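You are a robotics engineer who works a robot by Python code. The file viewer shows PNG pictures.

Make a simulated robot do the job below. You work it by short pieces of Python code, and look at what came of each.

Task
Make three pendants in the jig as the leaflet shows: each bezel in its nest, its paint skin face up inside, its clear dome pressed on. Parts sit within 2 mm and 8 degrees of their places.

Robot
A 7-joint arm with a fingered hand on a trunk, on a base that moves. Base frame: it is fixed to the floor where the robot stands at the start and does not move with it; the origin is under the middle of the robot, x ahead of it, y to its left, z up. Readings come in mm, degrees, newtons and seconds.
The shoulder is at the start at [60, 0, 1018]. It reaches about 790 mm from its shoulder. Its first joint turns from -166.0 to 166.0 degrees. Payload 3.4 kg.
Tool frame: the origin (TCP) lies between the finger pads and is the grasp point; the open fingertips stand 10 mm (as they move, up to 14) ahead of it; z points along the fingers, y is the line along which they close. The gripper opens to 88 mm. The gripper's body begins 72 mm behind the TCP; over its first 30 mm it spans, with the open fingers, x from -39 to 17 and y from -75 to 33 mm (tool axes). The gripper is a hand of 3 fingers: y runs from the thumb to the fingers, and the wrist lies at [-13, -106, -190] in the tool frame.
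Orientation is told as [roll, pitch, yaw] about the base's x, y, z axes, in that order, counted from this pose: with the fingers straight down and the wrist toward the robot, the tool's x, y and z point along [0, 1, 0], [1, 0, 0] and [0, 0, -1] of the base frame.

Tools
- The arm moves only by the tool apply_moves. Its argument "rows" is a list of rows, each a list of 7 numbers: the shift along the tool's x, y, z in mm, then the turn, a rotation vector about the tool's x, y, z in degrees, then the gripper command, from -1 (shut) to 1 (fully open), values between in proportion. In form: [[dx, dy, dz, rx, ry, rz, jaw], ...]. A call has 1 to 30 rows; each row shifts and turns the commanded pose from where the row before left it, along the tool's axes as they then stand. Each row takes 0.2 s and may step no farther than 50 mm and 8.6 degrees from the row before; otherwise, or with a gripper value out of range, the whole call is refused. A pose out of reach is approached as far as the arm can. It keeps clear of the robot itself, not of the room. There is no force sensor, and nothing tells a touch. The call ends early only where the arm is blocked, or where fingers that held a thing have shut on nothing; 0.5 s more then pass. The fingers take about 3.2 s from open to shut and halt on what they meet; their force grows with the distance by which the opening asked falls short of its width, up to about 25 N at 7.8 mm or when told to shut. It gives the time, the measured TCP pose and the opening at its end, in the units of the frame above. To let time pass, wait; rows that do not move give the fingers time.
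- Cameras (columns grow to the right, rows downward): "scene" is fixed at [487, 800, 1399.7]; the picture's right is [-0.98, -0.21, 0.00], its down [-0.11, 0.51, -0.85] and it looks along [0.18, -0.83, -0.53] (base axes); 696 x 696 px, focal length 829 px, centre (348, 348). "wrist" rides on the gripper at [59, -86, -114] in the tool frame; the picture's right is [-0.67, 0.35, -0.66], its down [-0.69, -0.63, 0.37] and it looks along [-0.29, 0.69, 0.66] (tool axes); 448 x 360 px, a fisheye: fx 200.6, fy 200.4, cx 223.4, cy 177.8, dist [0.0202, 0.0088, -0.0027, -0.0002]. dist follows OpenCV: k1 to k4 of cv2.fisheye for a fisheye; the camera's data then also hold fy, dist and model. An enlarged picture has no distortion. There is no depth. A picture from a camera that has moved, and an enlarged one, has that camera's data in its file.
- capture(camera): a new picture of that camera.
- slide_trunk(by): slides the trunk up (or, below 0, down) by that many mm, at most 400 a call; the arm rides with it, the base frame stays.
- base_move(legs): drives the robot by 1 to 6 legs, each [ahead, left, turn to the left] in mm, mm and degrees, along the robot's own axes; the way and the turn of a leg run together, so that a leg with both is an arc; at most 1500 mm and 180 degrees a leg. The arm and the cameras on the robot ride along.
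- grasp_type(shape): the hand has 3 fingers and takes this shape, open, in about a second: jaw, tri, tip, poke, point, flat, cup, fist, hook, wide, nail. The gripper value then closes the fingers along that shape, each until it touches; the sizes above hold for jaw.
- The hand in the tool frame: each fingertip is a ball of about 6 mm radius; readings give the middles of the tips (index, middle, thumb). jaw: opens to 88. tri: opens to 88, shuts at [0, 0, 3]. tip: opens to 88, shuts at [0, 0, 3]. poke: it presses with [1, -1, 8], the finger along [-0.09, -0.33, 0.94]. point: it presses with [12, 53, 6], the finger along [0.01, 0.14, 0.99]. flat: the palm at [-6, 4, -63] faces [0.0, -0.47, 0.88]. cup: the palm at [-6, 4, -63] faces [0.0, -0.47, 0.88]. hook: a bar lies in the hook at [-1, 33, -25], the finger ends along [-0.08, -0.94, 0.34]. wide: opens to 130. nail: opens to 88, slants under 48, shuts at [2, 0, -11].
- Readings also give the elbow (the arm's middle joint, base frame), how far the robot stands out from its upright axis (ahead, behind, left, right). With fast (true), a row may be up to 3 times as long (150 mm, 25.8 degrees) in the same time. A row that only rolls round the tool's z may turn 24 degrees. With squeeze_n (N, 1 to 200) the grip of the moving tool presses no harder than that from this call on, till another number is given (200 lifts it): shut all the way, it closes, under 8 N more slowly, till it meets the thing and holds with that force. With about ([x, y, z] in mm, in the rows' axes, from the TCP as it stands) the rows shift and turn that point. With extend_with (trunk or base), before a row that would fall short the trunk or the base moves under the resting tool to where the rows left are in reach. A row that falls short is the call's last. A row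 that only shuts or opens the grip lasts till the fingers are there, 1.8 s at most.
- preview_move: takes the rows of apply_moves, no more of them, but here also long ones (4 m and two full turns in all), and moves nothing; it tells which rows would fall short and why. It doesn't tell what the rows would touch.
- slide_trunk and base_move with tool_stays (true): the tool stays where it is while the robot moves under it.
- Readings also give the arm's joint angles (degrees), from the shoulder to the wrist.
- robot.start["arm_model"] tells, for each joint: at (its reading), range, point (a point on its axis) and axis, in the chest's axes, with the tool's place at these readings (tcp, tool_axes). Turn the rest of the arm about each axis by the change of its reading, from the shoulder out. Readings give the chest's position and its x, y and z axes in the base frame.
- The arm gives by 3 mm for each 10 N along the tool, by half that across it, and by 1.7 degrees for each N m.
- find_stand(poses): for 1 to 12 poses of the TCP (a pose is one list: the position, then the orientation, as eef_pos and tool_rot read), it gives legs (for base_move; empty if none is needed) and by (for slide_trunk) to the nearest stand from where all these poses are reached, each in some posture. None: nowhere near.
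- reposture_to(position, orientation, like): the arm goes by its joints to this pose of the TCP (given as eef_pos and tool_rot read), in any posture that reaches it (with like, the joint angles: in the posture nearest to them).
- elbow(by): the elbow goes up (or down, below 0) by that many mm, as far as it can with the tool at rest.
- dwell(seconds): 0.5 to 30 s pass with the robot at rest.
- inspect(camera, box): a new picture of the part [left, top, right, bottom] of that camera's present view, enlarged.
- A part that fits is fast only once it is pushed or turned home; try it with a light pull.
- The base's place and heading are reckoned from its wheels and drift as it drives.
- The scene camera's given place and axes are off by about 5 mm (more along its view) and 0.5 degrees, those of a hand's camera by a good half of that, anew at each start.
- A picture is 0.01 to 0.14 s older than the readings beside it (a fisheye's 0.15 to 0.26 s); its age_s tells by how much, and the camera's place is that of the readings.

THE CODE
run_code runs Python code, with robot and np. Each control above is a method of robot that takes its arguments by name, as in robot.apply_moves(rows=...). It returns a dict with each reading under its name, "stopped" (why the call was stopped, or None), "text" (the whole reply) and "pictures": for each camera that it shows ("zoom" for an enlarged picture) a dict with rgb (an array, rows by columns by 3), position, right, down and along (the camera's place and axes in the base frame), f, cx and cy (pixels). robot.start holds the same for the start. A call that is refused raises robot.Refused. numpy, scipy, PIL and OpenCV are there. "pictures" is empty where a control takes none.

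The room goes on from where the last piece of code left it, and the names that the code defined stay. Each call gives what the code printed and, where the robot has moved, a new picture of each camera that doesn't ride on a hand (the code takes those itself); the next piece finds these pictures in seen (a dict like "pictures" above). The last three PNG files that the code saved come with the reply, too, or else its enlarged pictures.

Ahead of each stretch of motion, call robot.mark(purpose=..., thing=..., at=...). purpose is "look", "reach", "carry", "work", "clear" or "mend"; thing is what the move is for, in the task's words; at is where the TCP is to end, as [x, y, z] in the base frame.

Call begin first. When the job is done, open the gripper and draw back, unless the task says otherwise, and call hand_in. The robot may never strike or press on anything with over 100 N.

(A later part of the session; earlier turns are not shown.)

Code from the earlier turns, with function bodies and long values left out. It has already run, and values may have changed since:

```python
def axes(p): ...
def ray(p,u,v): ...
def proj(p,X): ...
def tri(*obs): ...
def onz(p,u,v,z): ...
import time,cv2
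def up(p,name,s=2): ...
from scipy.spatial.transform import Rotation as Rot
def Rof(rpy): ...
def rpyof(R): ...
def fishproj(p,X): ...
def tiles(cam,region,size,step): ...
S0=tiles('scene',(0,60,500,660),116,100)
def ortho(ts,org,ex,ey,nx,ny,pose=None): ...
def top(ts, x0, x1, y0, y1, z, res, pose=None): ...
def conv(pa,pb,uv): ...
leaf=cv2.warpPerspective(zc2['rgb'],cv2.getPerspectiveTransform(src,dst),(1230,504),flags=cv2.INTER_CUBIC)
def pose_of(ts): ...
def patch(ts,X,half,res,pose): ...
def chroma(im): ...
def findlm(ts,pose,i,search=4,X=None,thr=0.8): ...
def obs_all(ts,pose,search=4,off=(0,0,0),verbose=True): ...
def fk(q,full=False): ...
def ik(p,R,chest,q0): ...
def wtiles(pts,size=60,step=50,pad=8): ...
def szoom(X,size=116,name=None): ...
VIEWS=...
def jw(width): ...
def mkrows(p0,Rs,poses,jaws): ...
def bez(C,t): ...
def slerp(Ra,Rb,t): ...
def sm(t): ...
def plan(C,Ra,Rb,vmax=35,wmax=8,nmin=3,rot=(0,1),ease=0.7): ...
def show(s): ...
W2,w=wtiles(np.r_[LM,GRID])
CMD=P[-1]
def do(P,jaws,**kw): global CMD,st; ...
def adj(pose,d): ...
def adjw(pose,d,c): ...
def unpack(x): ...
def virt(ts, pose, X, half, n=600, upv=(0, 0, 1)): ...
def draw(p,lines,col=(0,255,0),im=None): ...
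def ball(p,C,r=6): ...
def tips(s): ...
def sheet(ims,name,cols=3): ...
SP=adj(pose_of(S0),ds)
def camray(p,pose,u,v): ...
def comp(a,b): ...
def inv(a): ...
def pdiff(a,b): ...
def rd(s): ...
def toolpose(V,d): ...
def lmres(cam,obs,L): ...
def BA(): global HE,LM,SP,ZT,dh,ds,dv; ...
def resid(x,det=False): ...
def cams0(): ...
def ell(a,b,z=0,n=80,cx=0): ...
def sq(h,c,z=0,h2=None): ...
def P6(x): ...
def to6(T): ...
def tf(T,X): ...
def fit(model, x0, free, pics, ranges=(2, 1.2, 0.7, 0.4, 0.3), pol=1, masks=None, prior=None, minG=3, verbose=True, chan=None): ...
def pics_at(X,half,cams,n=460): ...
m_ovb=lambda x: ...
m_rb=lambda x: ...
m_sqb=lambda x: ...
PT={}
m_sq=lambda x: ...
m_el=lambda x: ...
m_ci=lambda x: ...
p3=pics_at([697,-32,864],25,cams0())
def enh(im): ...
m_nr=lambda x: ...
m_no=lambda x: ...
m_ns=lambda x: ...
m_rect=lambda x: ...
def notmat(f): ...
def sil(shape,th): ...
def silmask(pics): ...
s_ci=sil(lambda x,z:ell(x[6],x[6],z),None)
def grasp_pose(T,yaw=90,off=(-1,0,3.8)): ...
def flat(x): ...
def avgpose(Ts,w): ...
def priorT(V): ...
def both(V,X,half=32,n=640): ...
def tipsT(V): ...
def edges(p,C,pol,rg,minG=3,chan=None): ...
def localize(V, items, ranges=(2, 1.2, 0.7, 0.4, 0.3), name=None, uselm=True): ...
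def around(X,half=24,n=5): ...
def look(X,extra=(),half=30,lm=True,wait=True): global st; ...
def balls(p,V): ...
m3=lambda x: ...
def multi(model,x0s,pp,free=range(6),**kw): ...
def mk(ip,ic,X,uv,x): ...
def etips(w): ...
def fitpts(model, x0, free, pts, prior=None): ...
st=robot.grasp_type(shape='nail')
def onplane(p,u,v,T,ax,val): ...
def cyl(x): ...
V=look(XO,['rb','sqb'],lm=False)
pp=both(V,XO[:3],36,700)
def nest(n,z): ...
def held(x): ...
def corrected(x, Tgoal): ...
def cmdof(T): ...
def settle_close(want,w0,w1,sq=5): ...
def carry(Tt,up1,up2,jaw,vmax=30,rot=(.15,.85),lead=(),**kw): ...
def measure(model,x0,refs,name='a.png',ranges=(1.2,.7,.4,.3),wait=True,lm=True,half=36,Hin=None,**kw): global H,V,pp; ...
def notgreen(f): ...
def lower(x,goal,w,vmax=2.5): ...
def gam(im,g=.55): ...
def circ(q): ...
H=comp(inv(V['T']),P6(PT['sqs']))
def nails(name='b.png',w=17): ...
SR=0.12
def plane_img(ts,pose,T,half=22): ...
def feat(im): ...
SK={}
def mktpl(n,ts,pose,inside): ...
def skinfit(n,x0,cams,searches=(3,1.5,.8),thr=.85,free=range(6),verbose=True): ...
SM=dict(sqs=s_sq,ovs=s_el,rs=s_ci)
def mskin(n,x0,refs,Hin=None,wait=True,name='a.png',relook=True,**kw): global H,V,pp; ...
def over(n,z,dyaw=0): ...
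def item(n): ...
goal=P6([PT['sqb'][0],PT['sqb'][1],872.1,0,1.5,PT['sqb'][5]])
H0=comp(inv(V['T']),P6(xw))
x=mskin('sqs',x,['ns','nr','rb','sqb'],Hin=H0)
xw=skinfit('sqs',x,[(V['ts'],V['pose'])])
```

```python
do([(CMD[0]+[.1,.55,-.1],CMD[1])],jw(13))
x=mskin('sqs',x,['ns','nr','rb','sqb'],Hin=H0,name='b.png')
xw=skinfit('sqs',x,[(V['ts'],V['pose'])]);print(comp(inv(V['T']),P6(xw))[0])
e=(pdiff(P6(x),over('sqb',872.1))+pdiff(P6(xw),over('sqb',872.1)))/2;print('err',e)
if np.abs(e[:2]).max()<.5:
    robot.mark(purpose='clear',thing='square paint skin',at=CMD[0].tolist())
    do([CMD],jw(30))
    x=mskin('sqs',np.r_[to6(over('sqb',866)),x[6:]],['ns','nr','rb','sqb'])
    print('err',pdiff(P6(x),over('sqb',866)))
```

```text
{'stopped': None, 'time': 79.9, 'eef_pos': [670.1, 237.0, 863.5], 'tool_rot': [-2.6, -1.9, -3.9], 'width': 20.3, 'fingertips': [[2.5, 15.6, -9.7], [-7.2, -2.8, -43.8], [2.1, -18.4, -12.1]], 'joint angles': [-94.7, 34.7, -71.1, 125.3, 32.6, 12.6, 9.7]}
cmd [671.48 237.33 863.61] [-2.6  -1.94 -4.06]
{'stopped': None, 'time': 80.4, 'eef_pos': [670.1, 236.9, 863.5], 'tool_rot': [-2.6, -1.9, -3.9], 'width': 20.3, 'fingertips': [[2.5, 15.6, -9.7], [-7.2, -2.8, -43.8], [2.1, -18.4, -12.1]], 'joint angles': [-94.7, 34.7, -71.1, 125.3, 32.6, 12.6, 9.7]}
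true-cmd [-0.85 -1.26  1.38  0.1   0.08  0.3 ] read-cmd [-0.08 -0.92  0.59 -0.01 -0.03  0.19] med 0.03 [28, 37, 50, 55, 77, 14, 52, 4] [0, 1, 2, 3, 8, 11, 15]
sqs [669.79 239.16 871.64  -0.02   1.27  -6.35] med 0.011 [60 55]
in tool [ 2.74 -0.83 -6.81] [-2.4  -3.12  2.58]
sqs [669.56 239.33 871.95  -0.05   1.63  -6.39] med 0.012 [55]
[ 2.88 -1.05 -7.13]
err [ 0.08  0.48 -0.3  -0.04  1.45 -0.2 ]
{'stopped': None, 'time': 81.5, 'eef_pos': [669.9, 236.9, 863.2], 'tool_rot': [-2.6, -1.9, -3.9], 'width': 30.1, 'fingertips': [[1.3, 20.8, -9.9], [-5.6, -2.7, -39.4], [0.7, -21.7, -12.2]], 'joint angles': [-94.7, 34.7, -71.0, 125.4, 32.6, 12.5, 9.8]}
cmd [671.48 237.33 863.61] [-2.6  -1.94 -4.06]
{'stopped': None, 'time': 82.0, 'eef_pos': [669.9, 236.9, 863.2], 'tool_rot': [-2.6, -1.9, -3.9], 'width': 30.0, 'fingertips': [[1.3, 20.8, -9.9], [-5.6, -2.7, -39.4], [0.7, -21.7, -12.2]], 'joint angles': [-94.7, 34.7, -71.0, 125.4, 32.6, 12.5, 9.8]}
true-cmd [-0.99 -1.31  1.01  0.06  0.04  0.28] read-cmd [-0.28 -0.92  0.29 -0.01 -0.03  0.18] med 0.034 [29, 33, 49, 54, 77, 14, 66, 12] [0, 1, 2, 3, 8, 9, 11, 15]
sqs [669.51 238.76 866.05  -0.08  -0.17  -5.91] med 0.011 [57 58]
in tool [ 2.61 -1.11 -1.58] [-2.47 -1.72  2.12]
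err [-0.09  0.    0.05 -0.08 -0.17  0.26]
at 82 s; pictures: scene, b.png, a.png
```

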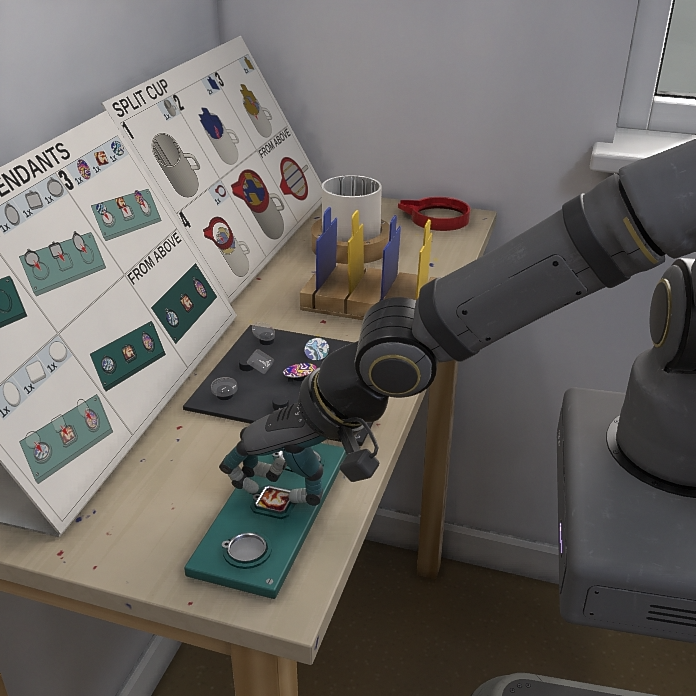

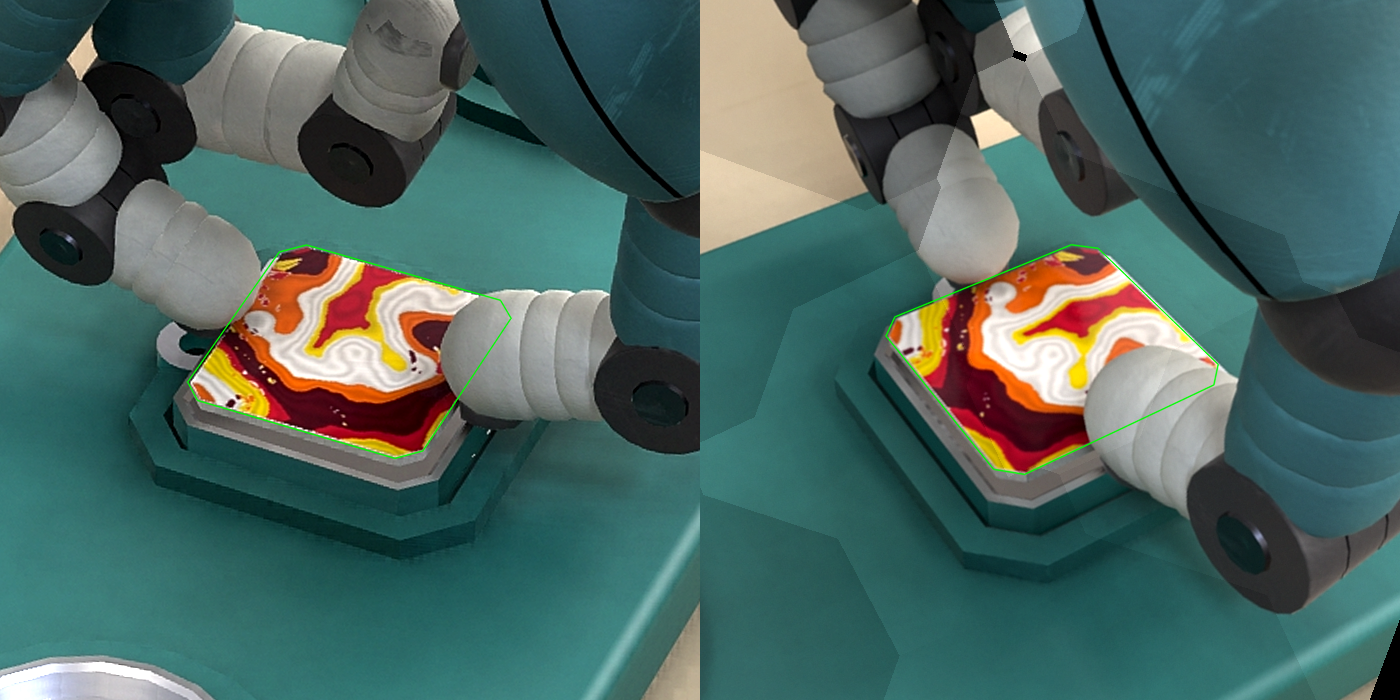

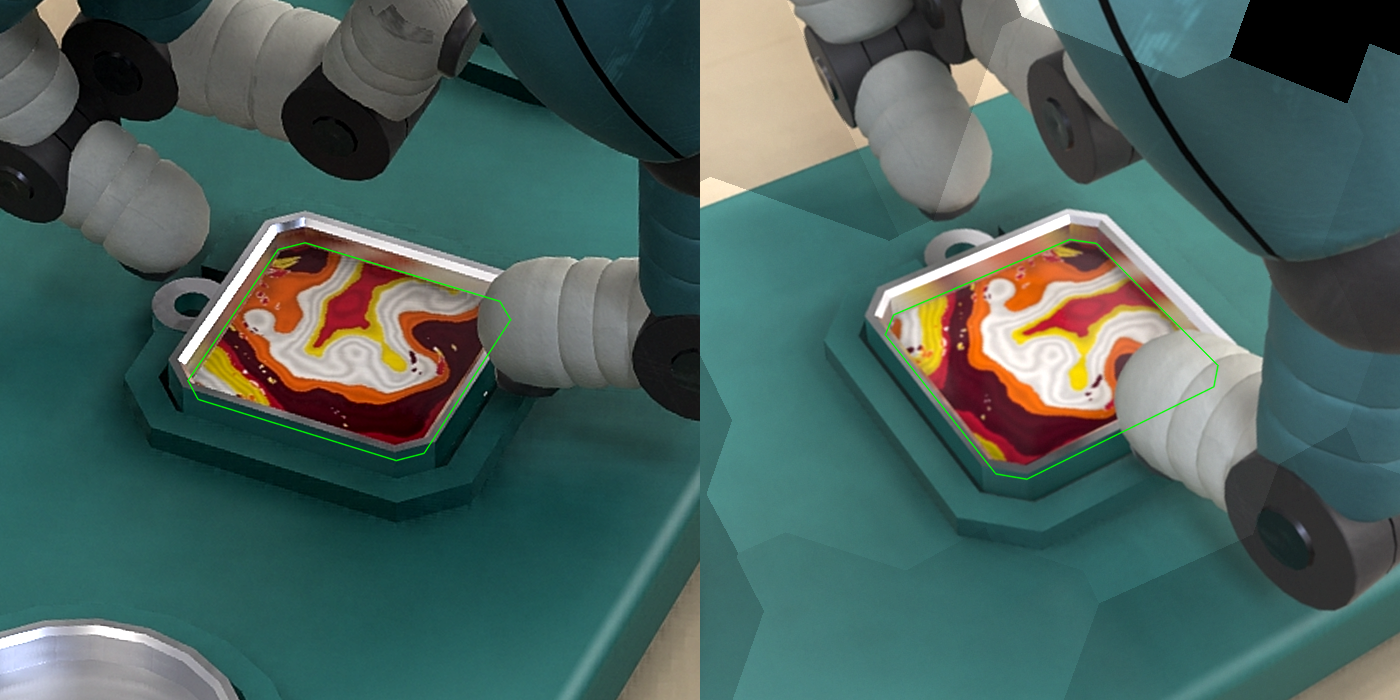

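```python
PT['sqs_in']=x.copy()
def jac(q):
    a,b=fk(q);J=np.zeros((6,7))
    for i in range(7):
        d=np.zeros(7);d[i]=.01;a2,b2=fk(q+d);J[:,i]=np.r_[a2-a,Rot.from_matrix(b2@b.T).as_rotvec()*300]/.01
    return J
def sim(q,Ta,Tb,dz=0,n=40,up=25):
    q=np.array(q,float);ch=np.array([221.5,71.5,1017.6+dz]);Q=[q.copy()]
    for s in np.linspace(0,1,n):
        p=Ta[0]+(Tb[0]-Ta[0])*s+[0,0,up*np.sin(np.pi*s)];R=slerp(Ta[1],Tb[1],s)
        for it in range(3 if s else 30):
            a,b=fk(q);dq=np.linalg.pinv(jac(q))@np.r_[p-ch-a,Rot.from_matrix(R@b.T).as_rotvec()*300];q+=dq*min(1,(30 if s else 2)/max(1e-9,np.abs(dq).max()))
        Q.append(q.copy())
    Q=np.array(Q);print('  end',q.round(0),'min j6',np.abs(Q[:,5]).min().round(0),'travel',np.abs(np.diff(Q,axis=0)).sum(0).round(0),'elbow',(fk(q,True)[2][3]+ch).round(0));return q
sim([-13.8,14.9,-20.5,123.9,69.3,17.3,-81.5],(np.array([709.7,80.5,864]),Rof([0,0,14])),(np.array([671,237,866.]),Rof([-2.2,-1.3,-5.3])))
PT['rs']=skinfit('rs',PT['rs'],cams0());PT['rs'][5]=0
PT['rs']=fit(s_ci,PT['rs'],[0,1,2],p3[:1]+p3[3:4],masks=silmask(p3[:1]+p3[3:4]),chan=notmat,ranges=(.5,.3),prior=lambda x:np.tile((x[:3]-[694.25,-31.8,866.41])@P6(x)[1][:,2],200))
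mktpl('rs',S0,SP,lambda a,b:np.hypot(a,b)<14.9);skinfit('rs',PT['rs'],cams0())
lf=cv2.resize(leaf,None,fx=205/1230/SR,fy=205/1230/SR*1.04,interpolation=cv2.INTER_CUBIC)
for n in SK:
    res=[]
    for an in np.arange(-20,20.1,1):
        t=cv2.warpAffine(SK[n][0],cv2.getRotationMatrix2D((183.3,183.3),an,1),(368,368))[108:259,108:259]
        res.append((cv2.matchTemplate(feat(lf),t,cv2.TM_CCOEFF_NORMED).max(),an))
    print(n,max(res))
q0=st['joint angles']
for dz in (0,-100):
    print('trunk',dz);q=q0;Ta=CMD
    for Tb in (grasp_pose(P6(PT['rs']),yaw=10,off=(2,0,-6.5)),grasp_pose(over('rb',872),yaw=12,off=(2,0,-6.5)),grasp_pose(P6(PT['ovs']),off=(2,0,-6.5)),grasp_pose(over('ovb',872),off=(2,0,-6.5)),(np.array([778,-55,865.]),Rof([0,0,55]))):
        q=sim(q,Ta,Tb,dz);Ta=Tb
```

```text
end [-95.  35. -72. 125.  30.  14.  14.] min j6 9.0 travel [82. 30. 52.  7. 57. 14. 97.] elbow [ 300.  231. 1225.]
rs [694.25 -31.8  866.41 -31.55  -1.51   0.06] med 0.034 [64 64 57 64 49]
[694.19 -31.69 866.34 -31.55  -1.51   0.    14.97   0.     1.2 ] med 0.001 n 358
rs [694.2  -31.68 866.34 -31.78  -1.59   0.  ] med 0.026 [64 64 57 64 50]
sqs (np.float32(0.9642934), np.float64(1.0))
ovs (np.float32(0.9161599), np.float64(0.0))
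rs (np.float32(0.94945663), np.float64(6.0))
trunk 0
  end [-45.  22. -55. 130.   4.  -3. -27.] min j6 0.0 travel [51. 15. 33.  7. 28. 16. 38.] elbow [ 383.  132. 1253.]
  end [-87.  32. -59. 117.  32.  14.   5.] min j6 0.0 travel [45. 13. 36. 14. 28. 18. 32.] elbow [ 318.  223. 1229.]
  end [  11.   49.   -6.   69.   27.   93. -147.] min j6 9.0 travel [ 99.  56.  60.  59.  57.  90. 152.] elbow [ 495.   24. 1164.]
  end [  -2.   23.   -3.  110.   49.   55. -117.] min j6 55.0 travel [13. 25.  3. 41. 22. 38. 29.] elbow [ 417.   73. 1243.]
  end [  17.   46.  -14.   74.   52.   66. -106.] min j6 55.0 travel [19. 23. 11. 36.  5. 11. 11.] elbow [ 480.    0. 1175.]
trunk -100
  end [-86.  13. -98. 124.  -5.  16. -24.] min j6 12.0 travel [45. 22. 51. 12. 38. 34. 37.] elbow [ 320.  122. 1173.]
  end [-105.   29.  -83.  111.   26.   31.    8.] min j6 16.0 travel [33. 16. 38. 13. 31. 18. 32.] elbow [ 282.  205. 1144.]
  end [ -10.   50.  -47.   62.   50.  115. -153.] min j6 27.0 travel [ 95.  71.  36.  58.  54.  92. 161.] elbow [ 496.   83. 1069.]
  end [ -48.   21.  -57.  104.   57.   76. -113.] min j6 76.0 travel [38. 28. 10. 42.  7. 39. 40.] elbow [ 378.  134. 1154.]
  end [  -4.   49.  -54.   67.   75.   89. -103.] min j6 76.0 travel [44. 28.  6. 37. 18. 13.  9.] elbow [ 493.   57. 1073.]
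at 82 s; pictures: none, as the robot has not moved
```

```python
OFF=np.array([-.2,-.8,1.0])
G=grasp_pose(P6(PT['rs']),yaw=5,off=(2,-.6,-6.3));print(G[0],rpyof(G[1]))
robot.mark(purpose='reach',thing='round paint skin',at=G[0].tolist())
carry(cmdof(G),28,36,jw(30),vmax=40,rot=(.12,.8))
x=mskin('rs',PT['rs'],[]);nails(w=19)
```

```text
[695.13 -36.63 862.01] [-31.56   1.33   5.05]
{'stopped': None, 'time': 85.5, 'eef_pos': [695.6, -36.3, 860.8], 'tool_rot': [-31.6, 1.4, 5.1], 'width': 30.0, 'fingertips': [[1.3, 20.8, -9.9], [-5.6, -2.7, -39.4], [0.7, -21.7, -12.2]], 'joint angles': [-50.7, 25.7, -60.1, 130.2, 5.3, -4.8, -19.9]}
cmd [695.33 -35.83 861.01] [-31.56   1.33   5.05]
{'stopped': None, 'time': 86.0, 'eef_pos': [695.5, -36.2, 860.9], 'tool_rot': [-31.5, 1.3, 5.1], 'width': 30.0, 'fingertips': [[1.3, 20.8, -9.9], [-5.6, -2.7, -39.4], [0.7, -21.7, -12.2]], 'joint angles': [-50.7, 25.6, -60.1, 130.2, 5.3, -4.8, -19.9]}
numpy/_core/fromnumeric.py:3860: RuntimeWarning: Mean of empty slice.
  return _methods._mean(a, axis=axis, dtype=dtype,
numpy/_core/_methods.py:144: RuntimeWarning: invalid value encountered in scalar divide
  ret = ret.dtype.type(ret / rcount)
true-cmd [ 0.28 -0.05  0.29  0.03 -0.03  0.05] read-cmd [ 0.43 -0.07  0.43  0.05 -0.05  0.07] med nan [] []
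rs [693.97 -30.75 866.95 -31.32  -1.52   0.01] med 0.008 [57]
in tool [ 1.53 -1.31 -7.54] [-0.2  -0.02  5.02]
at 86 s; pictures: scene, a.png, b.png
```

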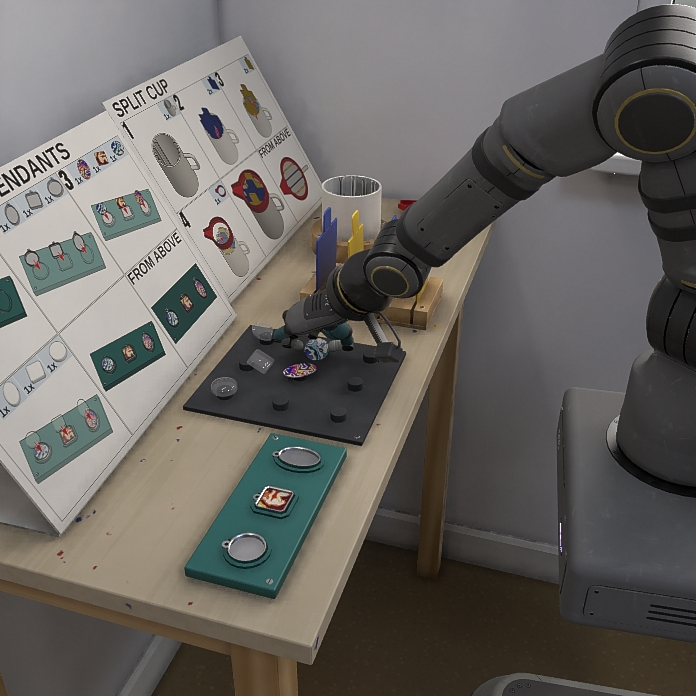

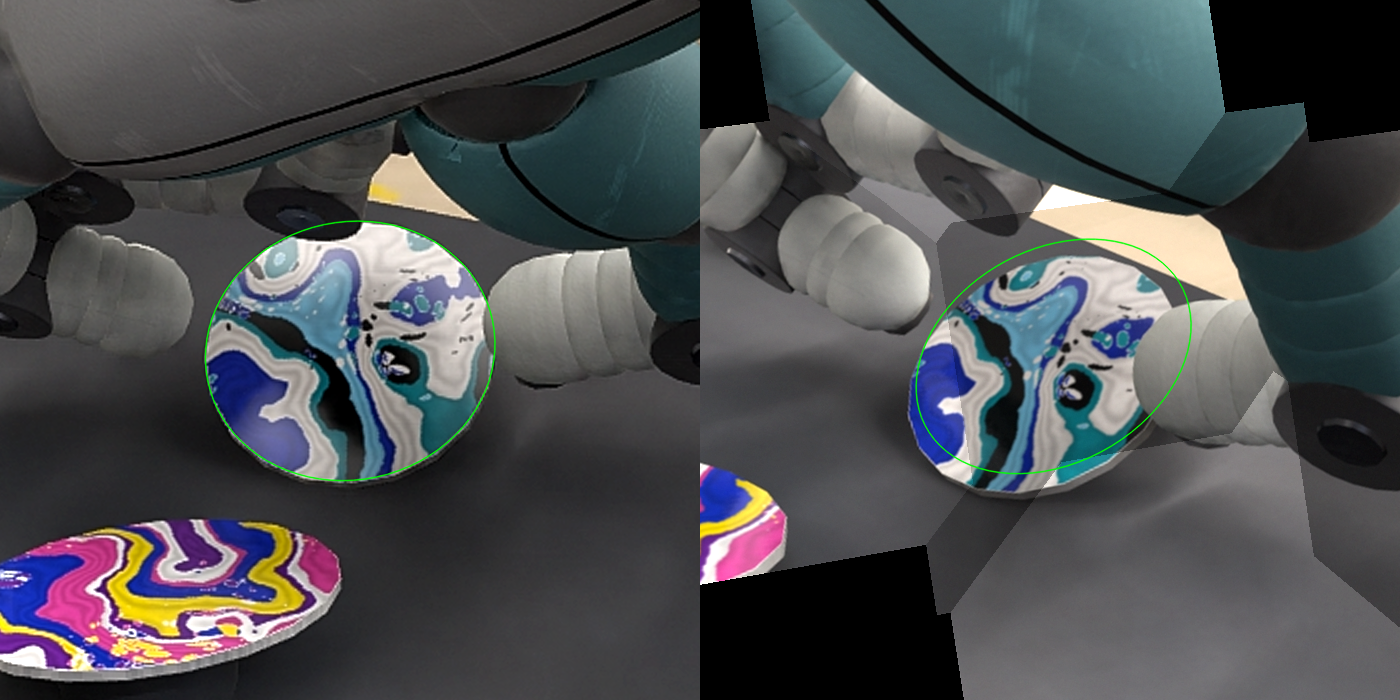

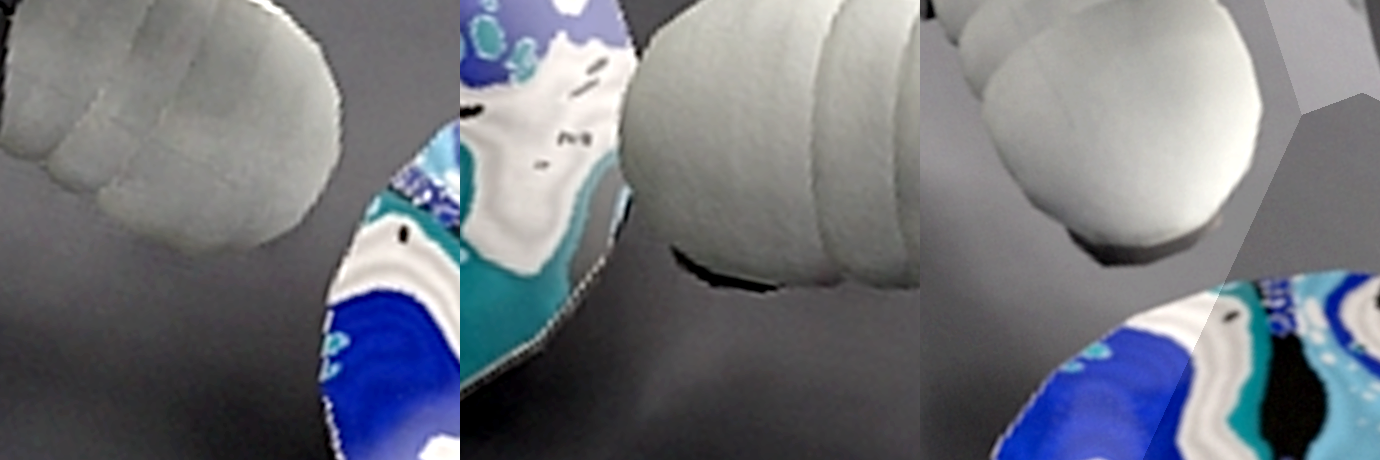

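```python
mktpl('rs',W2,VIEWS[2]['pose'],lambda a,b:np.hypot(a,b)<14.9);skinfit('rs',PT['rs'],cams0())
xw=skinfit('rs',PT['rs'],[(V['ts'],V['pose'])],searches=(4.5,3,1.5,.8),thr=.8)
H=comp(inv(V['T']),P6(xw));print(H[0],rpyof(H[1].T))
Tn=(V['T'][0]+PT['rs'][:3]-xw[:3],V['T'][1]);print('true-cmd',pdiff(Tn,CMD))
V['T']=Tn;V['pose']=comp(Tn,HE)
V['ts']+=wtiles(np.array(around(PT['ovs'])))[0]
skinfit('ovs',PT['ovs'],[(V['ts'],V['pose'])],searches=(3,1.5,.8),thr=.8)
VT=np.array([[1.6,20.9,-11.2],[1.3,-21.8,-11.7]])
pp=both(V,PT['rs'][:3],36,700);sheet([draw(p,s_ci(PT['rs'])[:1]+[ball(p,c,r) for c,r in zip(tf(Tn,VT),(5.8,6.5))],im=enh(p['rgb'])) for p in pp],'a.png',2)
```

```text
rs [694.25 -31.62 866.32 -31.87  -1.51  -0.12] med 0.031 [64 64 57 64 49]
rs [694.57 -29.96 865.13 -32.18  -1.34  -0.39] med 0.01 [62]
[ 3.1  -0.6  -6.39] [ 0.64 -0.28  5.39]
true-cmd [-0.09 -1.78  1.5   0.03 -0.03  0.05]
ovs [702.26  19.06 867.56   0.    -0.11  34.21] med 0.005 [74]
at 86 s; pictures: a.png
```

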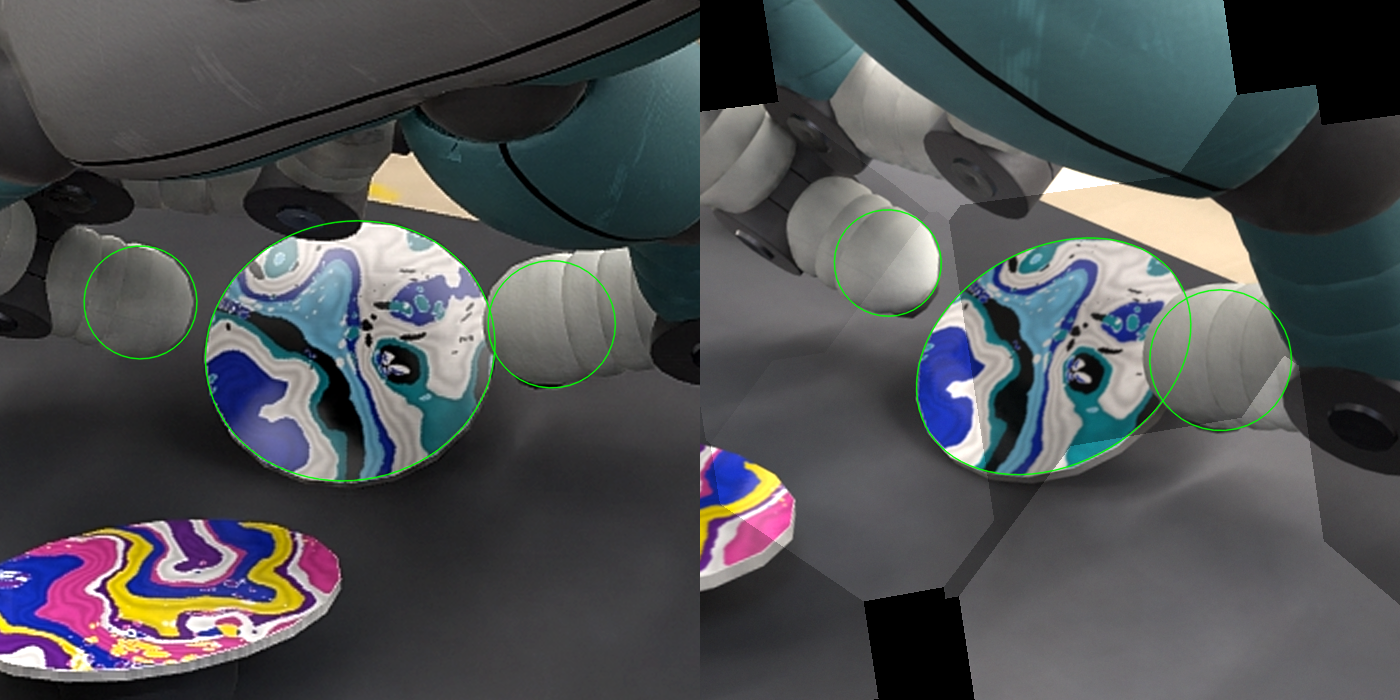

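```python
def wskin(n,x0,ref=None,Hin=None,wait=True):
    # wrist-only in-hand pose; the hand is located by a resting skin
    global V,H,pp
    V=look(x0,[ref] if ref else [],wait=wait,lm=False);V['T']=priorT(V);V['T']=(V['T'][0]+[0,-1.5,1],V['T'][1]);V['pose']=comp(V['T'],HE)
    if ref:
        xr=skinfit(ref,PT[ref],[(V['ts'],V['pose'])],searches=(4.5,3,1.5,.8),thr=.8,verbose=False)
        V['T']=(V['T'][0]+PT[ref][:3]-xr[:3],V['T'][1]);V['pose']=comp(V['T'],HE);print('true-cmd',pdiff(V['T'],CMD))
    if Hin is not None: x0=np.r_[to6(comp(V['T'],Hin)),x0[6:]]
    x=skinfit(n,x0,[(V['ts'],V['pose'])],searches=(4.5,3,1.5,.8),thr=.8);H=comp(inv(V['T']),P6(x));print('in tool',H[0],rpyof(H[1].T),st['width'],st['fingertips'])
    pp=both(V,x[:3],36,700);sheet([draw(p,SM[n](x)[:1],im=enh(p['rgb'])) for p in pp],'a.png',2)
    return x
do([(CMD[0]+V['T'][1]@(H[0]-[2.1,-.4,-6.5]),CMD[1])],jw(30))
x=wskin('rs',PT['rs'],'ovs')
if abs(H[0][2]+6.55)<.45 and abs(H[0][0]-1.9)<1:
    do([CMD],jw(16),squeeze_n=2.5)
    x=wskin('rs',PT['rs'],'ovs');nails(w=18)
```

```text
{'stopped': None, 'time': 86.5, 'eef_pos': [695.3, -36.2, 860.9], 'tool_rot': [-31.5, 1.3, 5.1], 'width': 30.0, 'fingertips': [[1.3, 20.8, -9.9], [-5.6, -2.7, -39.4], [0.7, -21.7, -12.2]], 'joint angles': [-50.7, 25.8, -59.9, 130.3, 5.3, -5.0, -19.8]}
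cmd [695.04 -35.06 860.39] [-31.56   1.33   5.05]
true-cmd [-0.02 -1.91  0.88  0.03 -0.02  0.04]
rs [694.51 -31.98 866.02 -32.4   -1.81  -0.49] med 0.016 [62]
in tool [ 1.79 -0.19 -6.66] [0.9  0.19 5.48] 30.0 [[1.3, 20.8, -9.9], [-5.6, -2.7, -39.4], [0.7, -21.7, -12.2]]
{'stopped': None, 'time': 87.9, 'eef_pos': [695.1, -36.2, 860.7], 'tool_rot': [-31.5, 1.3, 5.1], 'width': 24.1, 'fingertips': [[0.2, 17.2, -9.9], [-7.4, -3.1, -41.8], [1.8, -19.4, -12.0]], 'joint angles': [-50.7, 25.8, -59.9, 130.3, 5.3, -5.0, -19.8]}
cmd [695.04 -35.06 860.39] [-31.56   1.33   5.05]
true-cmd [-0.08 -1.88  0.95  0.03 -0.02  0.04]
rs [694.15 -30.98 866.14 -30.62   1.17  -0.26] med 0.012 [60]
in tool [ 2.61 -0.39 -7.22] [-1.13 -2.63  5.31] 23.9 [[0.2, 17.2, -9.9], [-7.5, -2.8, -43.1], [1.8, -19.4, -12.0]]
at 88 s; pictures: scene, a.png, b.png
```

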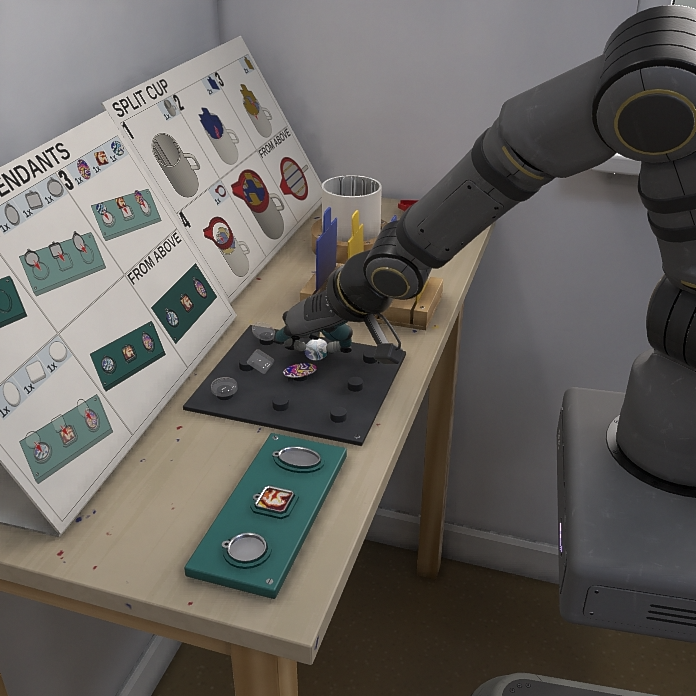

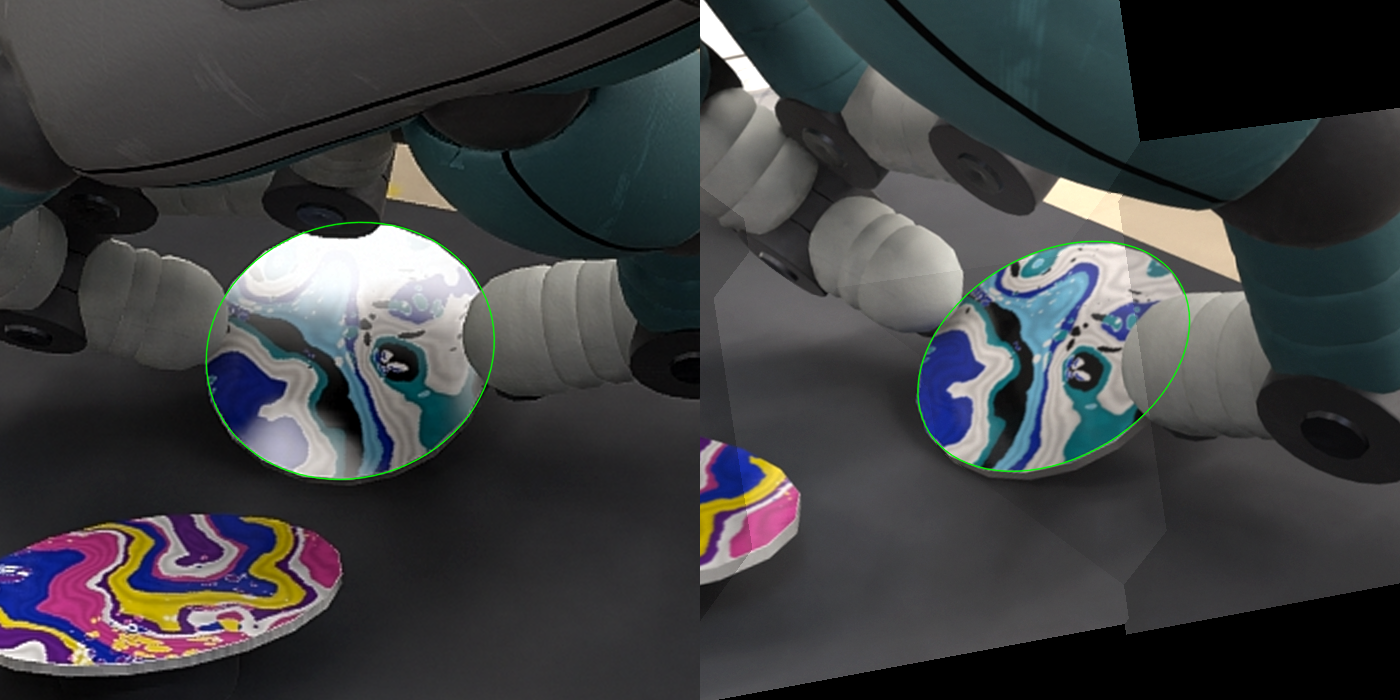

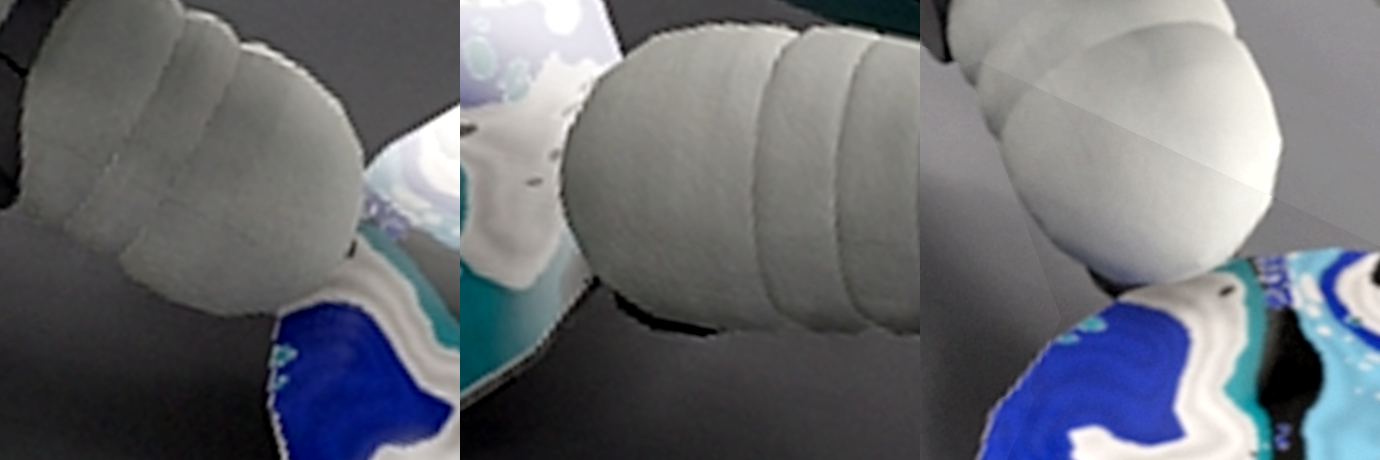

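```python
H0=H;OFF=np.array([-1.0,-1.5,1.1])
def goalr(z): g=to6(over('rb',z,6));g[4]=1.2;return P6(g)
Tt=cmdof(comp(goalr(874.5),inv(H)))
robot.mark(purpose='carry',thing='round paint skin',at=(Tt[0]-[0,0,2]).tolist())
carry(Tt,30,18,jw(16),vmax=42,lead=[(0,.7,2.5),(0,2,8)],rot=(.05,.75))
def mboth(n,x,refs,goal):
    global H
    x=mskin(n,x,refs,Hin=H0);xw=skinfit(n,x,[(V['ts'],V['pose'])]);print(comp(inv(V['T']),P6(xw))[0])
    x=(x+xw)/2;H=comp(inv(V['T']),P6(x));e=pdiff(P6(x),goal);print('err',e);return x,e
x,e=mboth('rs',held(x),['nr','rb','sqb'],goalr(871.9))
```

```text
{'stopped': None, 'time': 92.7, 'eef_pos': [677.6, 302.0, 866.6], 'tool_rot': [-1.2, -1.2, 5.3], 'width': 23.9, 'fingertips': [[0.2, 17.2, -9.9], [-7.5, -2.8, -43.1], [1.8, -19.4, -12.0]], 'joint angles': [-89.3, 33.8, -61.1, 117.2, 30.2, 13.8, 8.6]}
cmd [677.97 302.26 866.24] [-1.02 -1.43  5.34]
{'stopped': None, 'time': 93.2, 'eef_pos': [677.6, 301.8, 866.7], 'tool_rot': [-1.1, -1.2, 5.3], 'width': 23.9, 'fingertips': [[0.2, 17.2, -9.9], [-7.5, -2.8, -43.1], [1.8, -19.4, -12.0]], 'joint angles': [-89.3, 33.8, -61.1, 117.2, 30.2, 13.8, 8.5]}
true-cmd [-1.32 -1.05  0.83 -0.12  0.31  0.04] read-cmd [-0.17 -0.23  0.41 -0.1   0.21 -0.06] med 0.026 [39, 44, 41, 4, 50, 0] [0, 1, 3, 15]
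rs [676.09 303.86 874.08   0.63   1.41  -0.  ] med 0.008 [62 58]
in tool [ 2.56 -0.17 -7.06] [-1.88 -2.46  5.41]
rs [676.09 303.86 874.09   0.69   1.45   0.03] med 0.009 [58]
[ 2.56 -0.18 -7.08]
err [-0.06  0.43  2.18  0.66  0.23 -0.02]
at 93 s; pictures: scene, a.png
```

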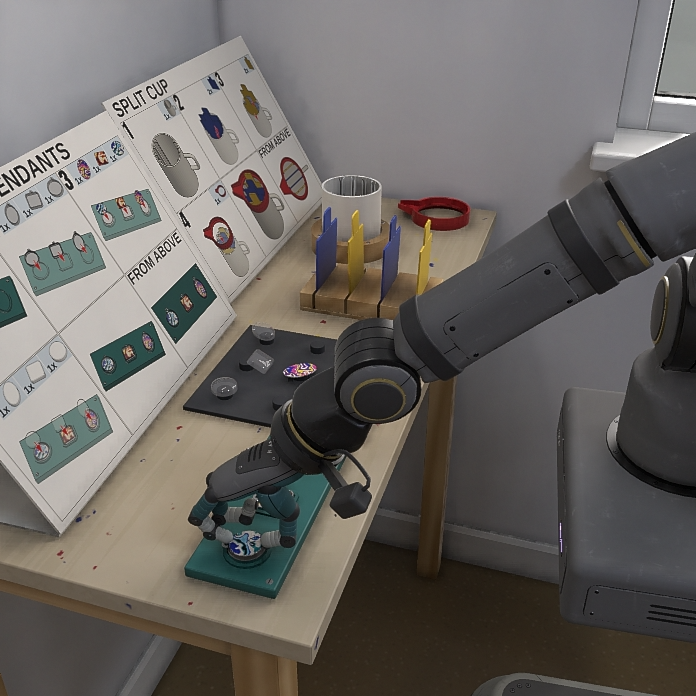

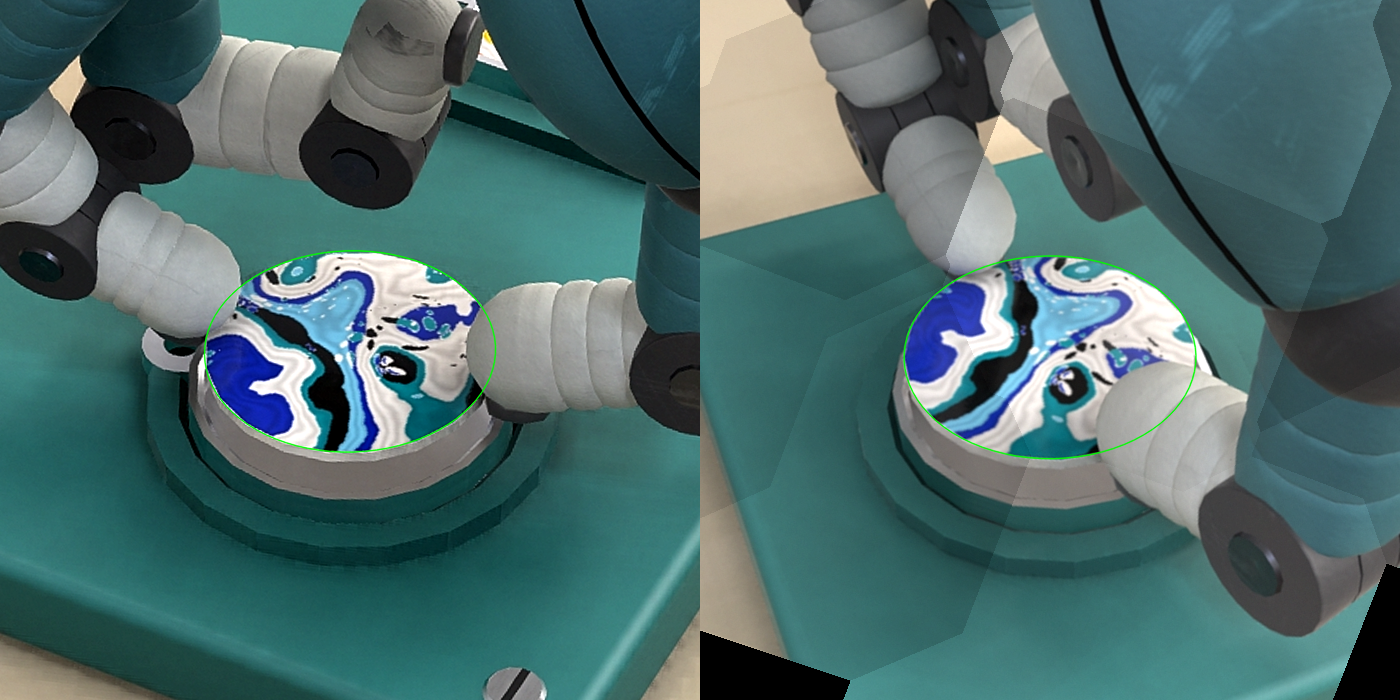

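```python
H0=H
def down(d,w):
    d=np.array(d,float);return do([(CMD[0]+d*[1,1,.6],CMD[1]),(CMD[0]+d,CMD[1])],jw(w))
down([0,-.25,-2.2],16)
x,e=mboth('rs',x,['nr','rb','sqb'],goalr(871.9))
if np.hypot(*e[:2])<.55:
    robot.mark(purpose='clear',thing='round paint skin',at=CMD[0].tolist())
    do([CMD],jw(31))
    x=mskin('rs',np.r_[to6(over('rb',866,6)),x[6:]],['nr','rb','sqb'])
    print('err',pdiff(P6(x),over('rb',866,6)))
```

```text
{'stopped': None, 'time': 93.9, 'eef_pos': [677.1, 302.3, 864.6], 'tool_rot': [-1.1, -1.1, 5.3], 'width': 23.9, 'fingertips': [[0.2, 17.2, -9.9], [-7.5, -2.8, -43.1], [1.8, -19.4, -12.0]], 'joint angles': [-88.9, 33.9, -60.6, 117.3, 30.4, 13.4, 8.5]}
cmd [677.97 302.01 864.04] [-1.02 -1.43  5.34]
{'stopped': None, 'time': 94.4, 'eef_pos': [677.1, 302.2, 864.5], 'tool_rot': [-1.1, -1.1, 5.3], 'width': 23.9, 'fingertips': [[0.2, 17.2, -9.9], [-7.5, -2.8, -43.1], [1.8, -19.4, -12.0]], 'joint angles': [-88.9, 33.9, -60.5, 117.3, 30.4, 13.3, 8.5]}
true-cmd [-1.5  -0.81  0.42 -0.12  0.3   0.05] read-cmd [-0.33  0.31  0.68 -0.15  0.31 -0.05] med 0.026 [29, 38, 59, 7, 49, 0] [0, 1, 3, 15]
rs [675.87 303.85 871.5    0.56   1.4   -0.02] med 0.01 [62 58]
in tool [ 2.56 -0.21 -7.11] [-1.81 -2.46  5.43]
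rs [675.68 303.95 871.74   0.56   1.54  -0.03] med 0.009 [58]
[ 2.67 -0.39 -7.35]
err [-0.37  0.47 -0.28  0.56  0.27 -0.06]
at 94 s; pictures: scene, a.png
```

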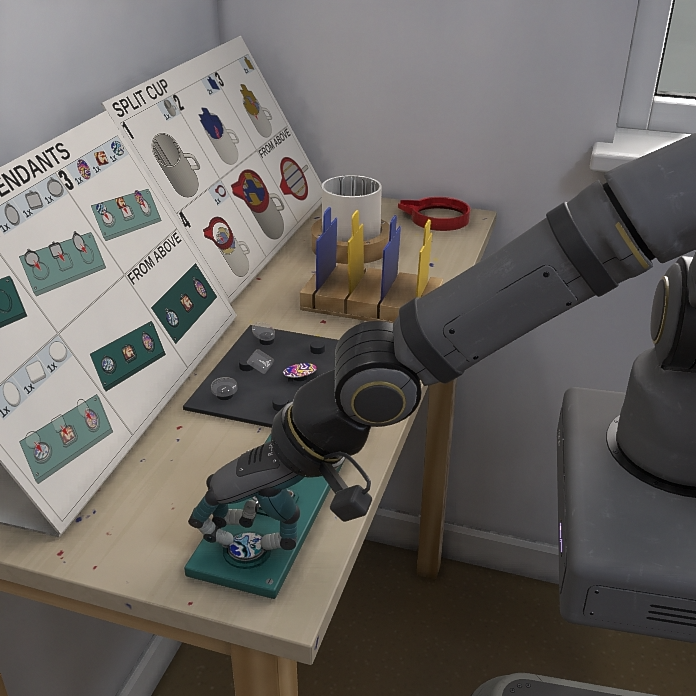

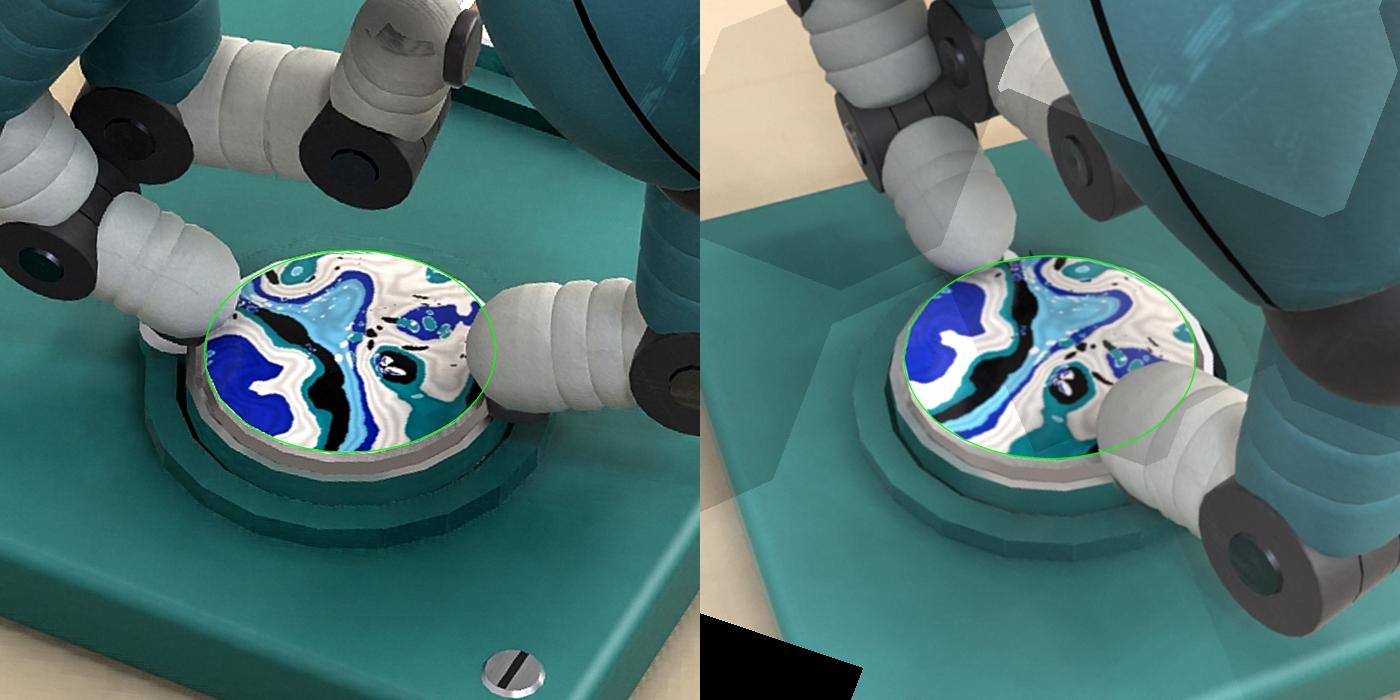

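```python
robot.mark(purpose='clear',thing='round paint skin',at=CMD[0].tolist())
do([CMD],jw(31))
x=mskin('rs',np.r_[to6(over('rb',866,6)),x[6:]],['nr','rb','sqb'])
print('err',pdiff(P6(x),over('rb',866,6)))
```

```text
{'stopped': None, 'time': 95.3, 'eef_pos': [677.2, 302.3, 864.6], 'tool_rot': [-1.1, -1.2, 5.3], 'width': 30.4, 'fingertips': [[1.3, 21.1, -9.9], [-7.0, -2.7, -41.5], [0.6, -21.2, -12.4]], 'joint angles': [-88.9, 33.9, -60.5, 117.3, 30.4, 13.3, 8.5]}
cmd [677.97 302.01 864.04] [-1.02 -1.43  5.34]
{'stopped': None, 'time': 95.8, 'eef_pos': [677.1, 302.3, 864.5], 'tool_rot': [-1.1, -1.2, 5.3], 'width': 30.5, 'fingertips': [[1.3, 21.1, -9.9], [-7.2, -2.7, -39.7], [0.6, -21.2, -12.4]], 'joint angles': [-88.9, 33.9, -60.5, 117.3, 30.4, 13.3, 8.5]}
true-cmd [-1.58 -0.74  0.6  -0.11  0.33  0.04] read-cmd [-0.33  0.37  0.68 -0.14  0.25 -0.05] med 0.026 [31, 36, 64, 10, 49, 0] [0, 1, 3, 9, 15]
rs [676.29 303.51 866.08   0.05   0.2    0.76] med 0.009 [64 60]
in tool [ 2.22  0.14 -1.48] [-1.17 -1.29  4.62]
err [0.14 0.08 0.08 0.05 0.2  0.72]
at 96 s; pictures: scene, a.png
```

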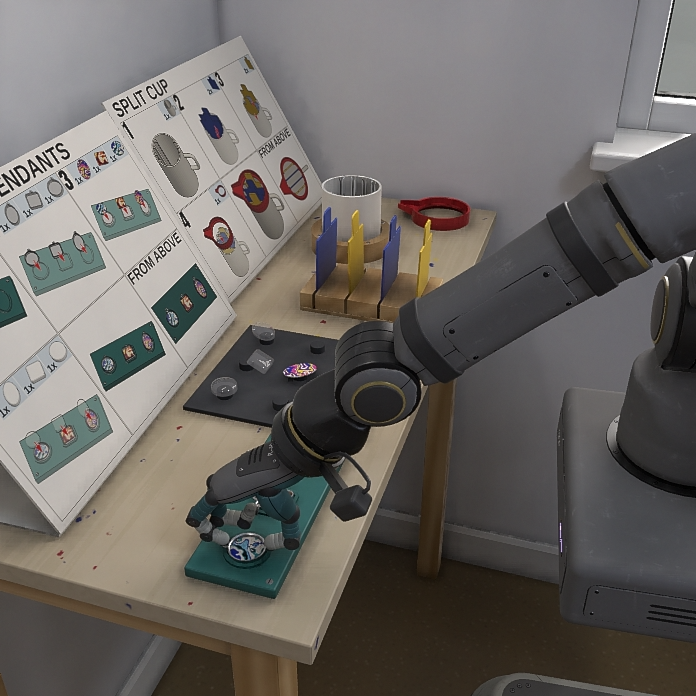

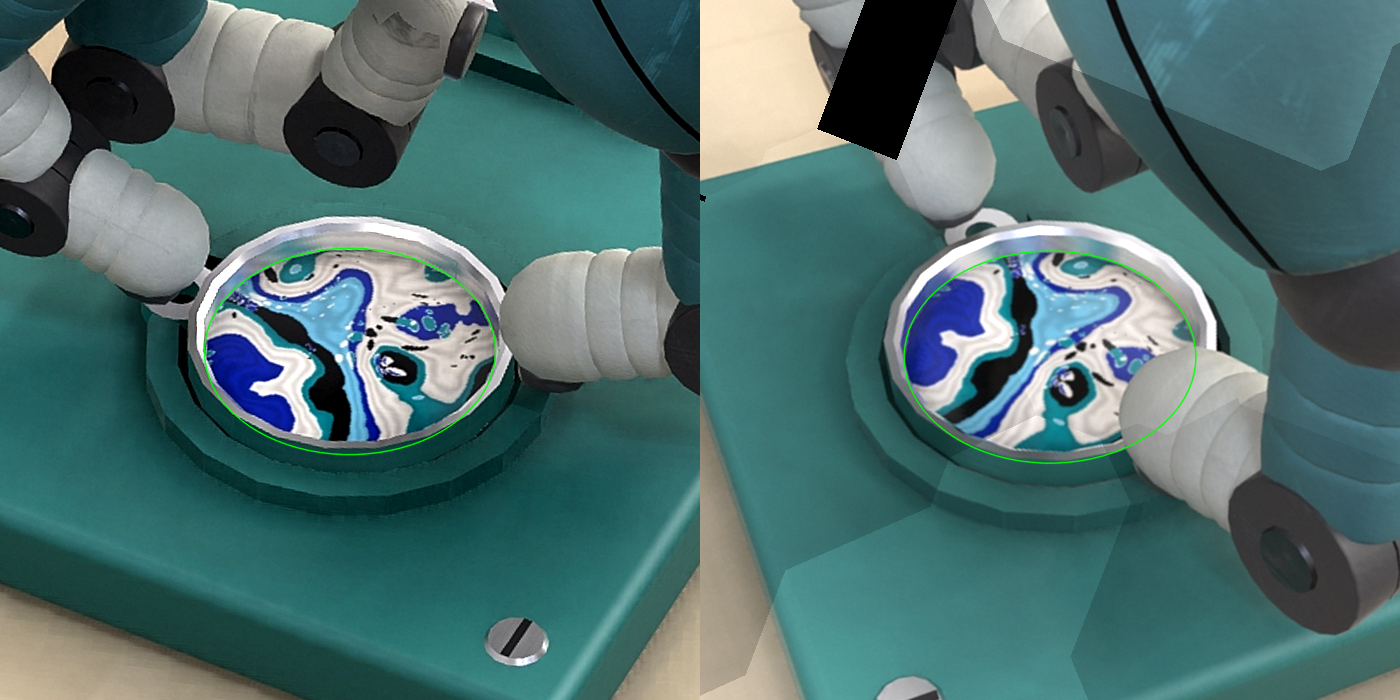

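```python
PT['rs_in']=x.copy()
OFF=np.array([.7,.6,.6])
G=grasp_pose(flat(PT['ovs']),yaw=90,off=(2,-.4,-6.5));print(G[0],rpyof(G[1]))
robot.mark(purpose='reach',thing='oval paint skin',at=G[0].tolist())
carry(cmdof(G),28,28,jw(26),vmax=40,rot=(.04,.94))
x=wskin('ovs',PT['ovs'],'ovs')
```

```text
[703.56  20.6  861.06] [  0.     0.   124.28]
{'stopped': None, 'time': 100.0, 'eef_pos': [704.0, 18.7, 862.7], 'tool_rot': [0.1, -0.2, 124.2], 'width': 26.5, 'fingertips': [[0.6, 18.8, -10.5], [-8.3, -3.6, -40.1], [1.1, -20.3, -11.4]], 'joint angles': [14.7, 48.7, -1.0, 68.5, 23.8, 92.7, -144.8]}
cmd [702.86  20.   860.46] [  0.     0.   124.28]
true-cmd [ 1.02 -0.6   2.22  0.09  0.15 -0.11]
ovs [702.13  19.14 867.57   0.2   -0.04  34.23] med 0.01 [57]
in tool [ 1.6   0.78 -4.89] [ 0.22 -0.02 89.94] 26.5 [[0.6, 18.8, -10.5], [-8.3, -3.6, -40.1], [1.1, -20.3, -11.4]]
at 100 s; pictures: scene, a.png
```

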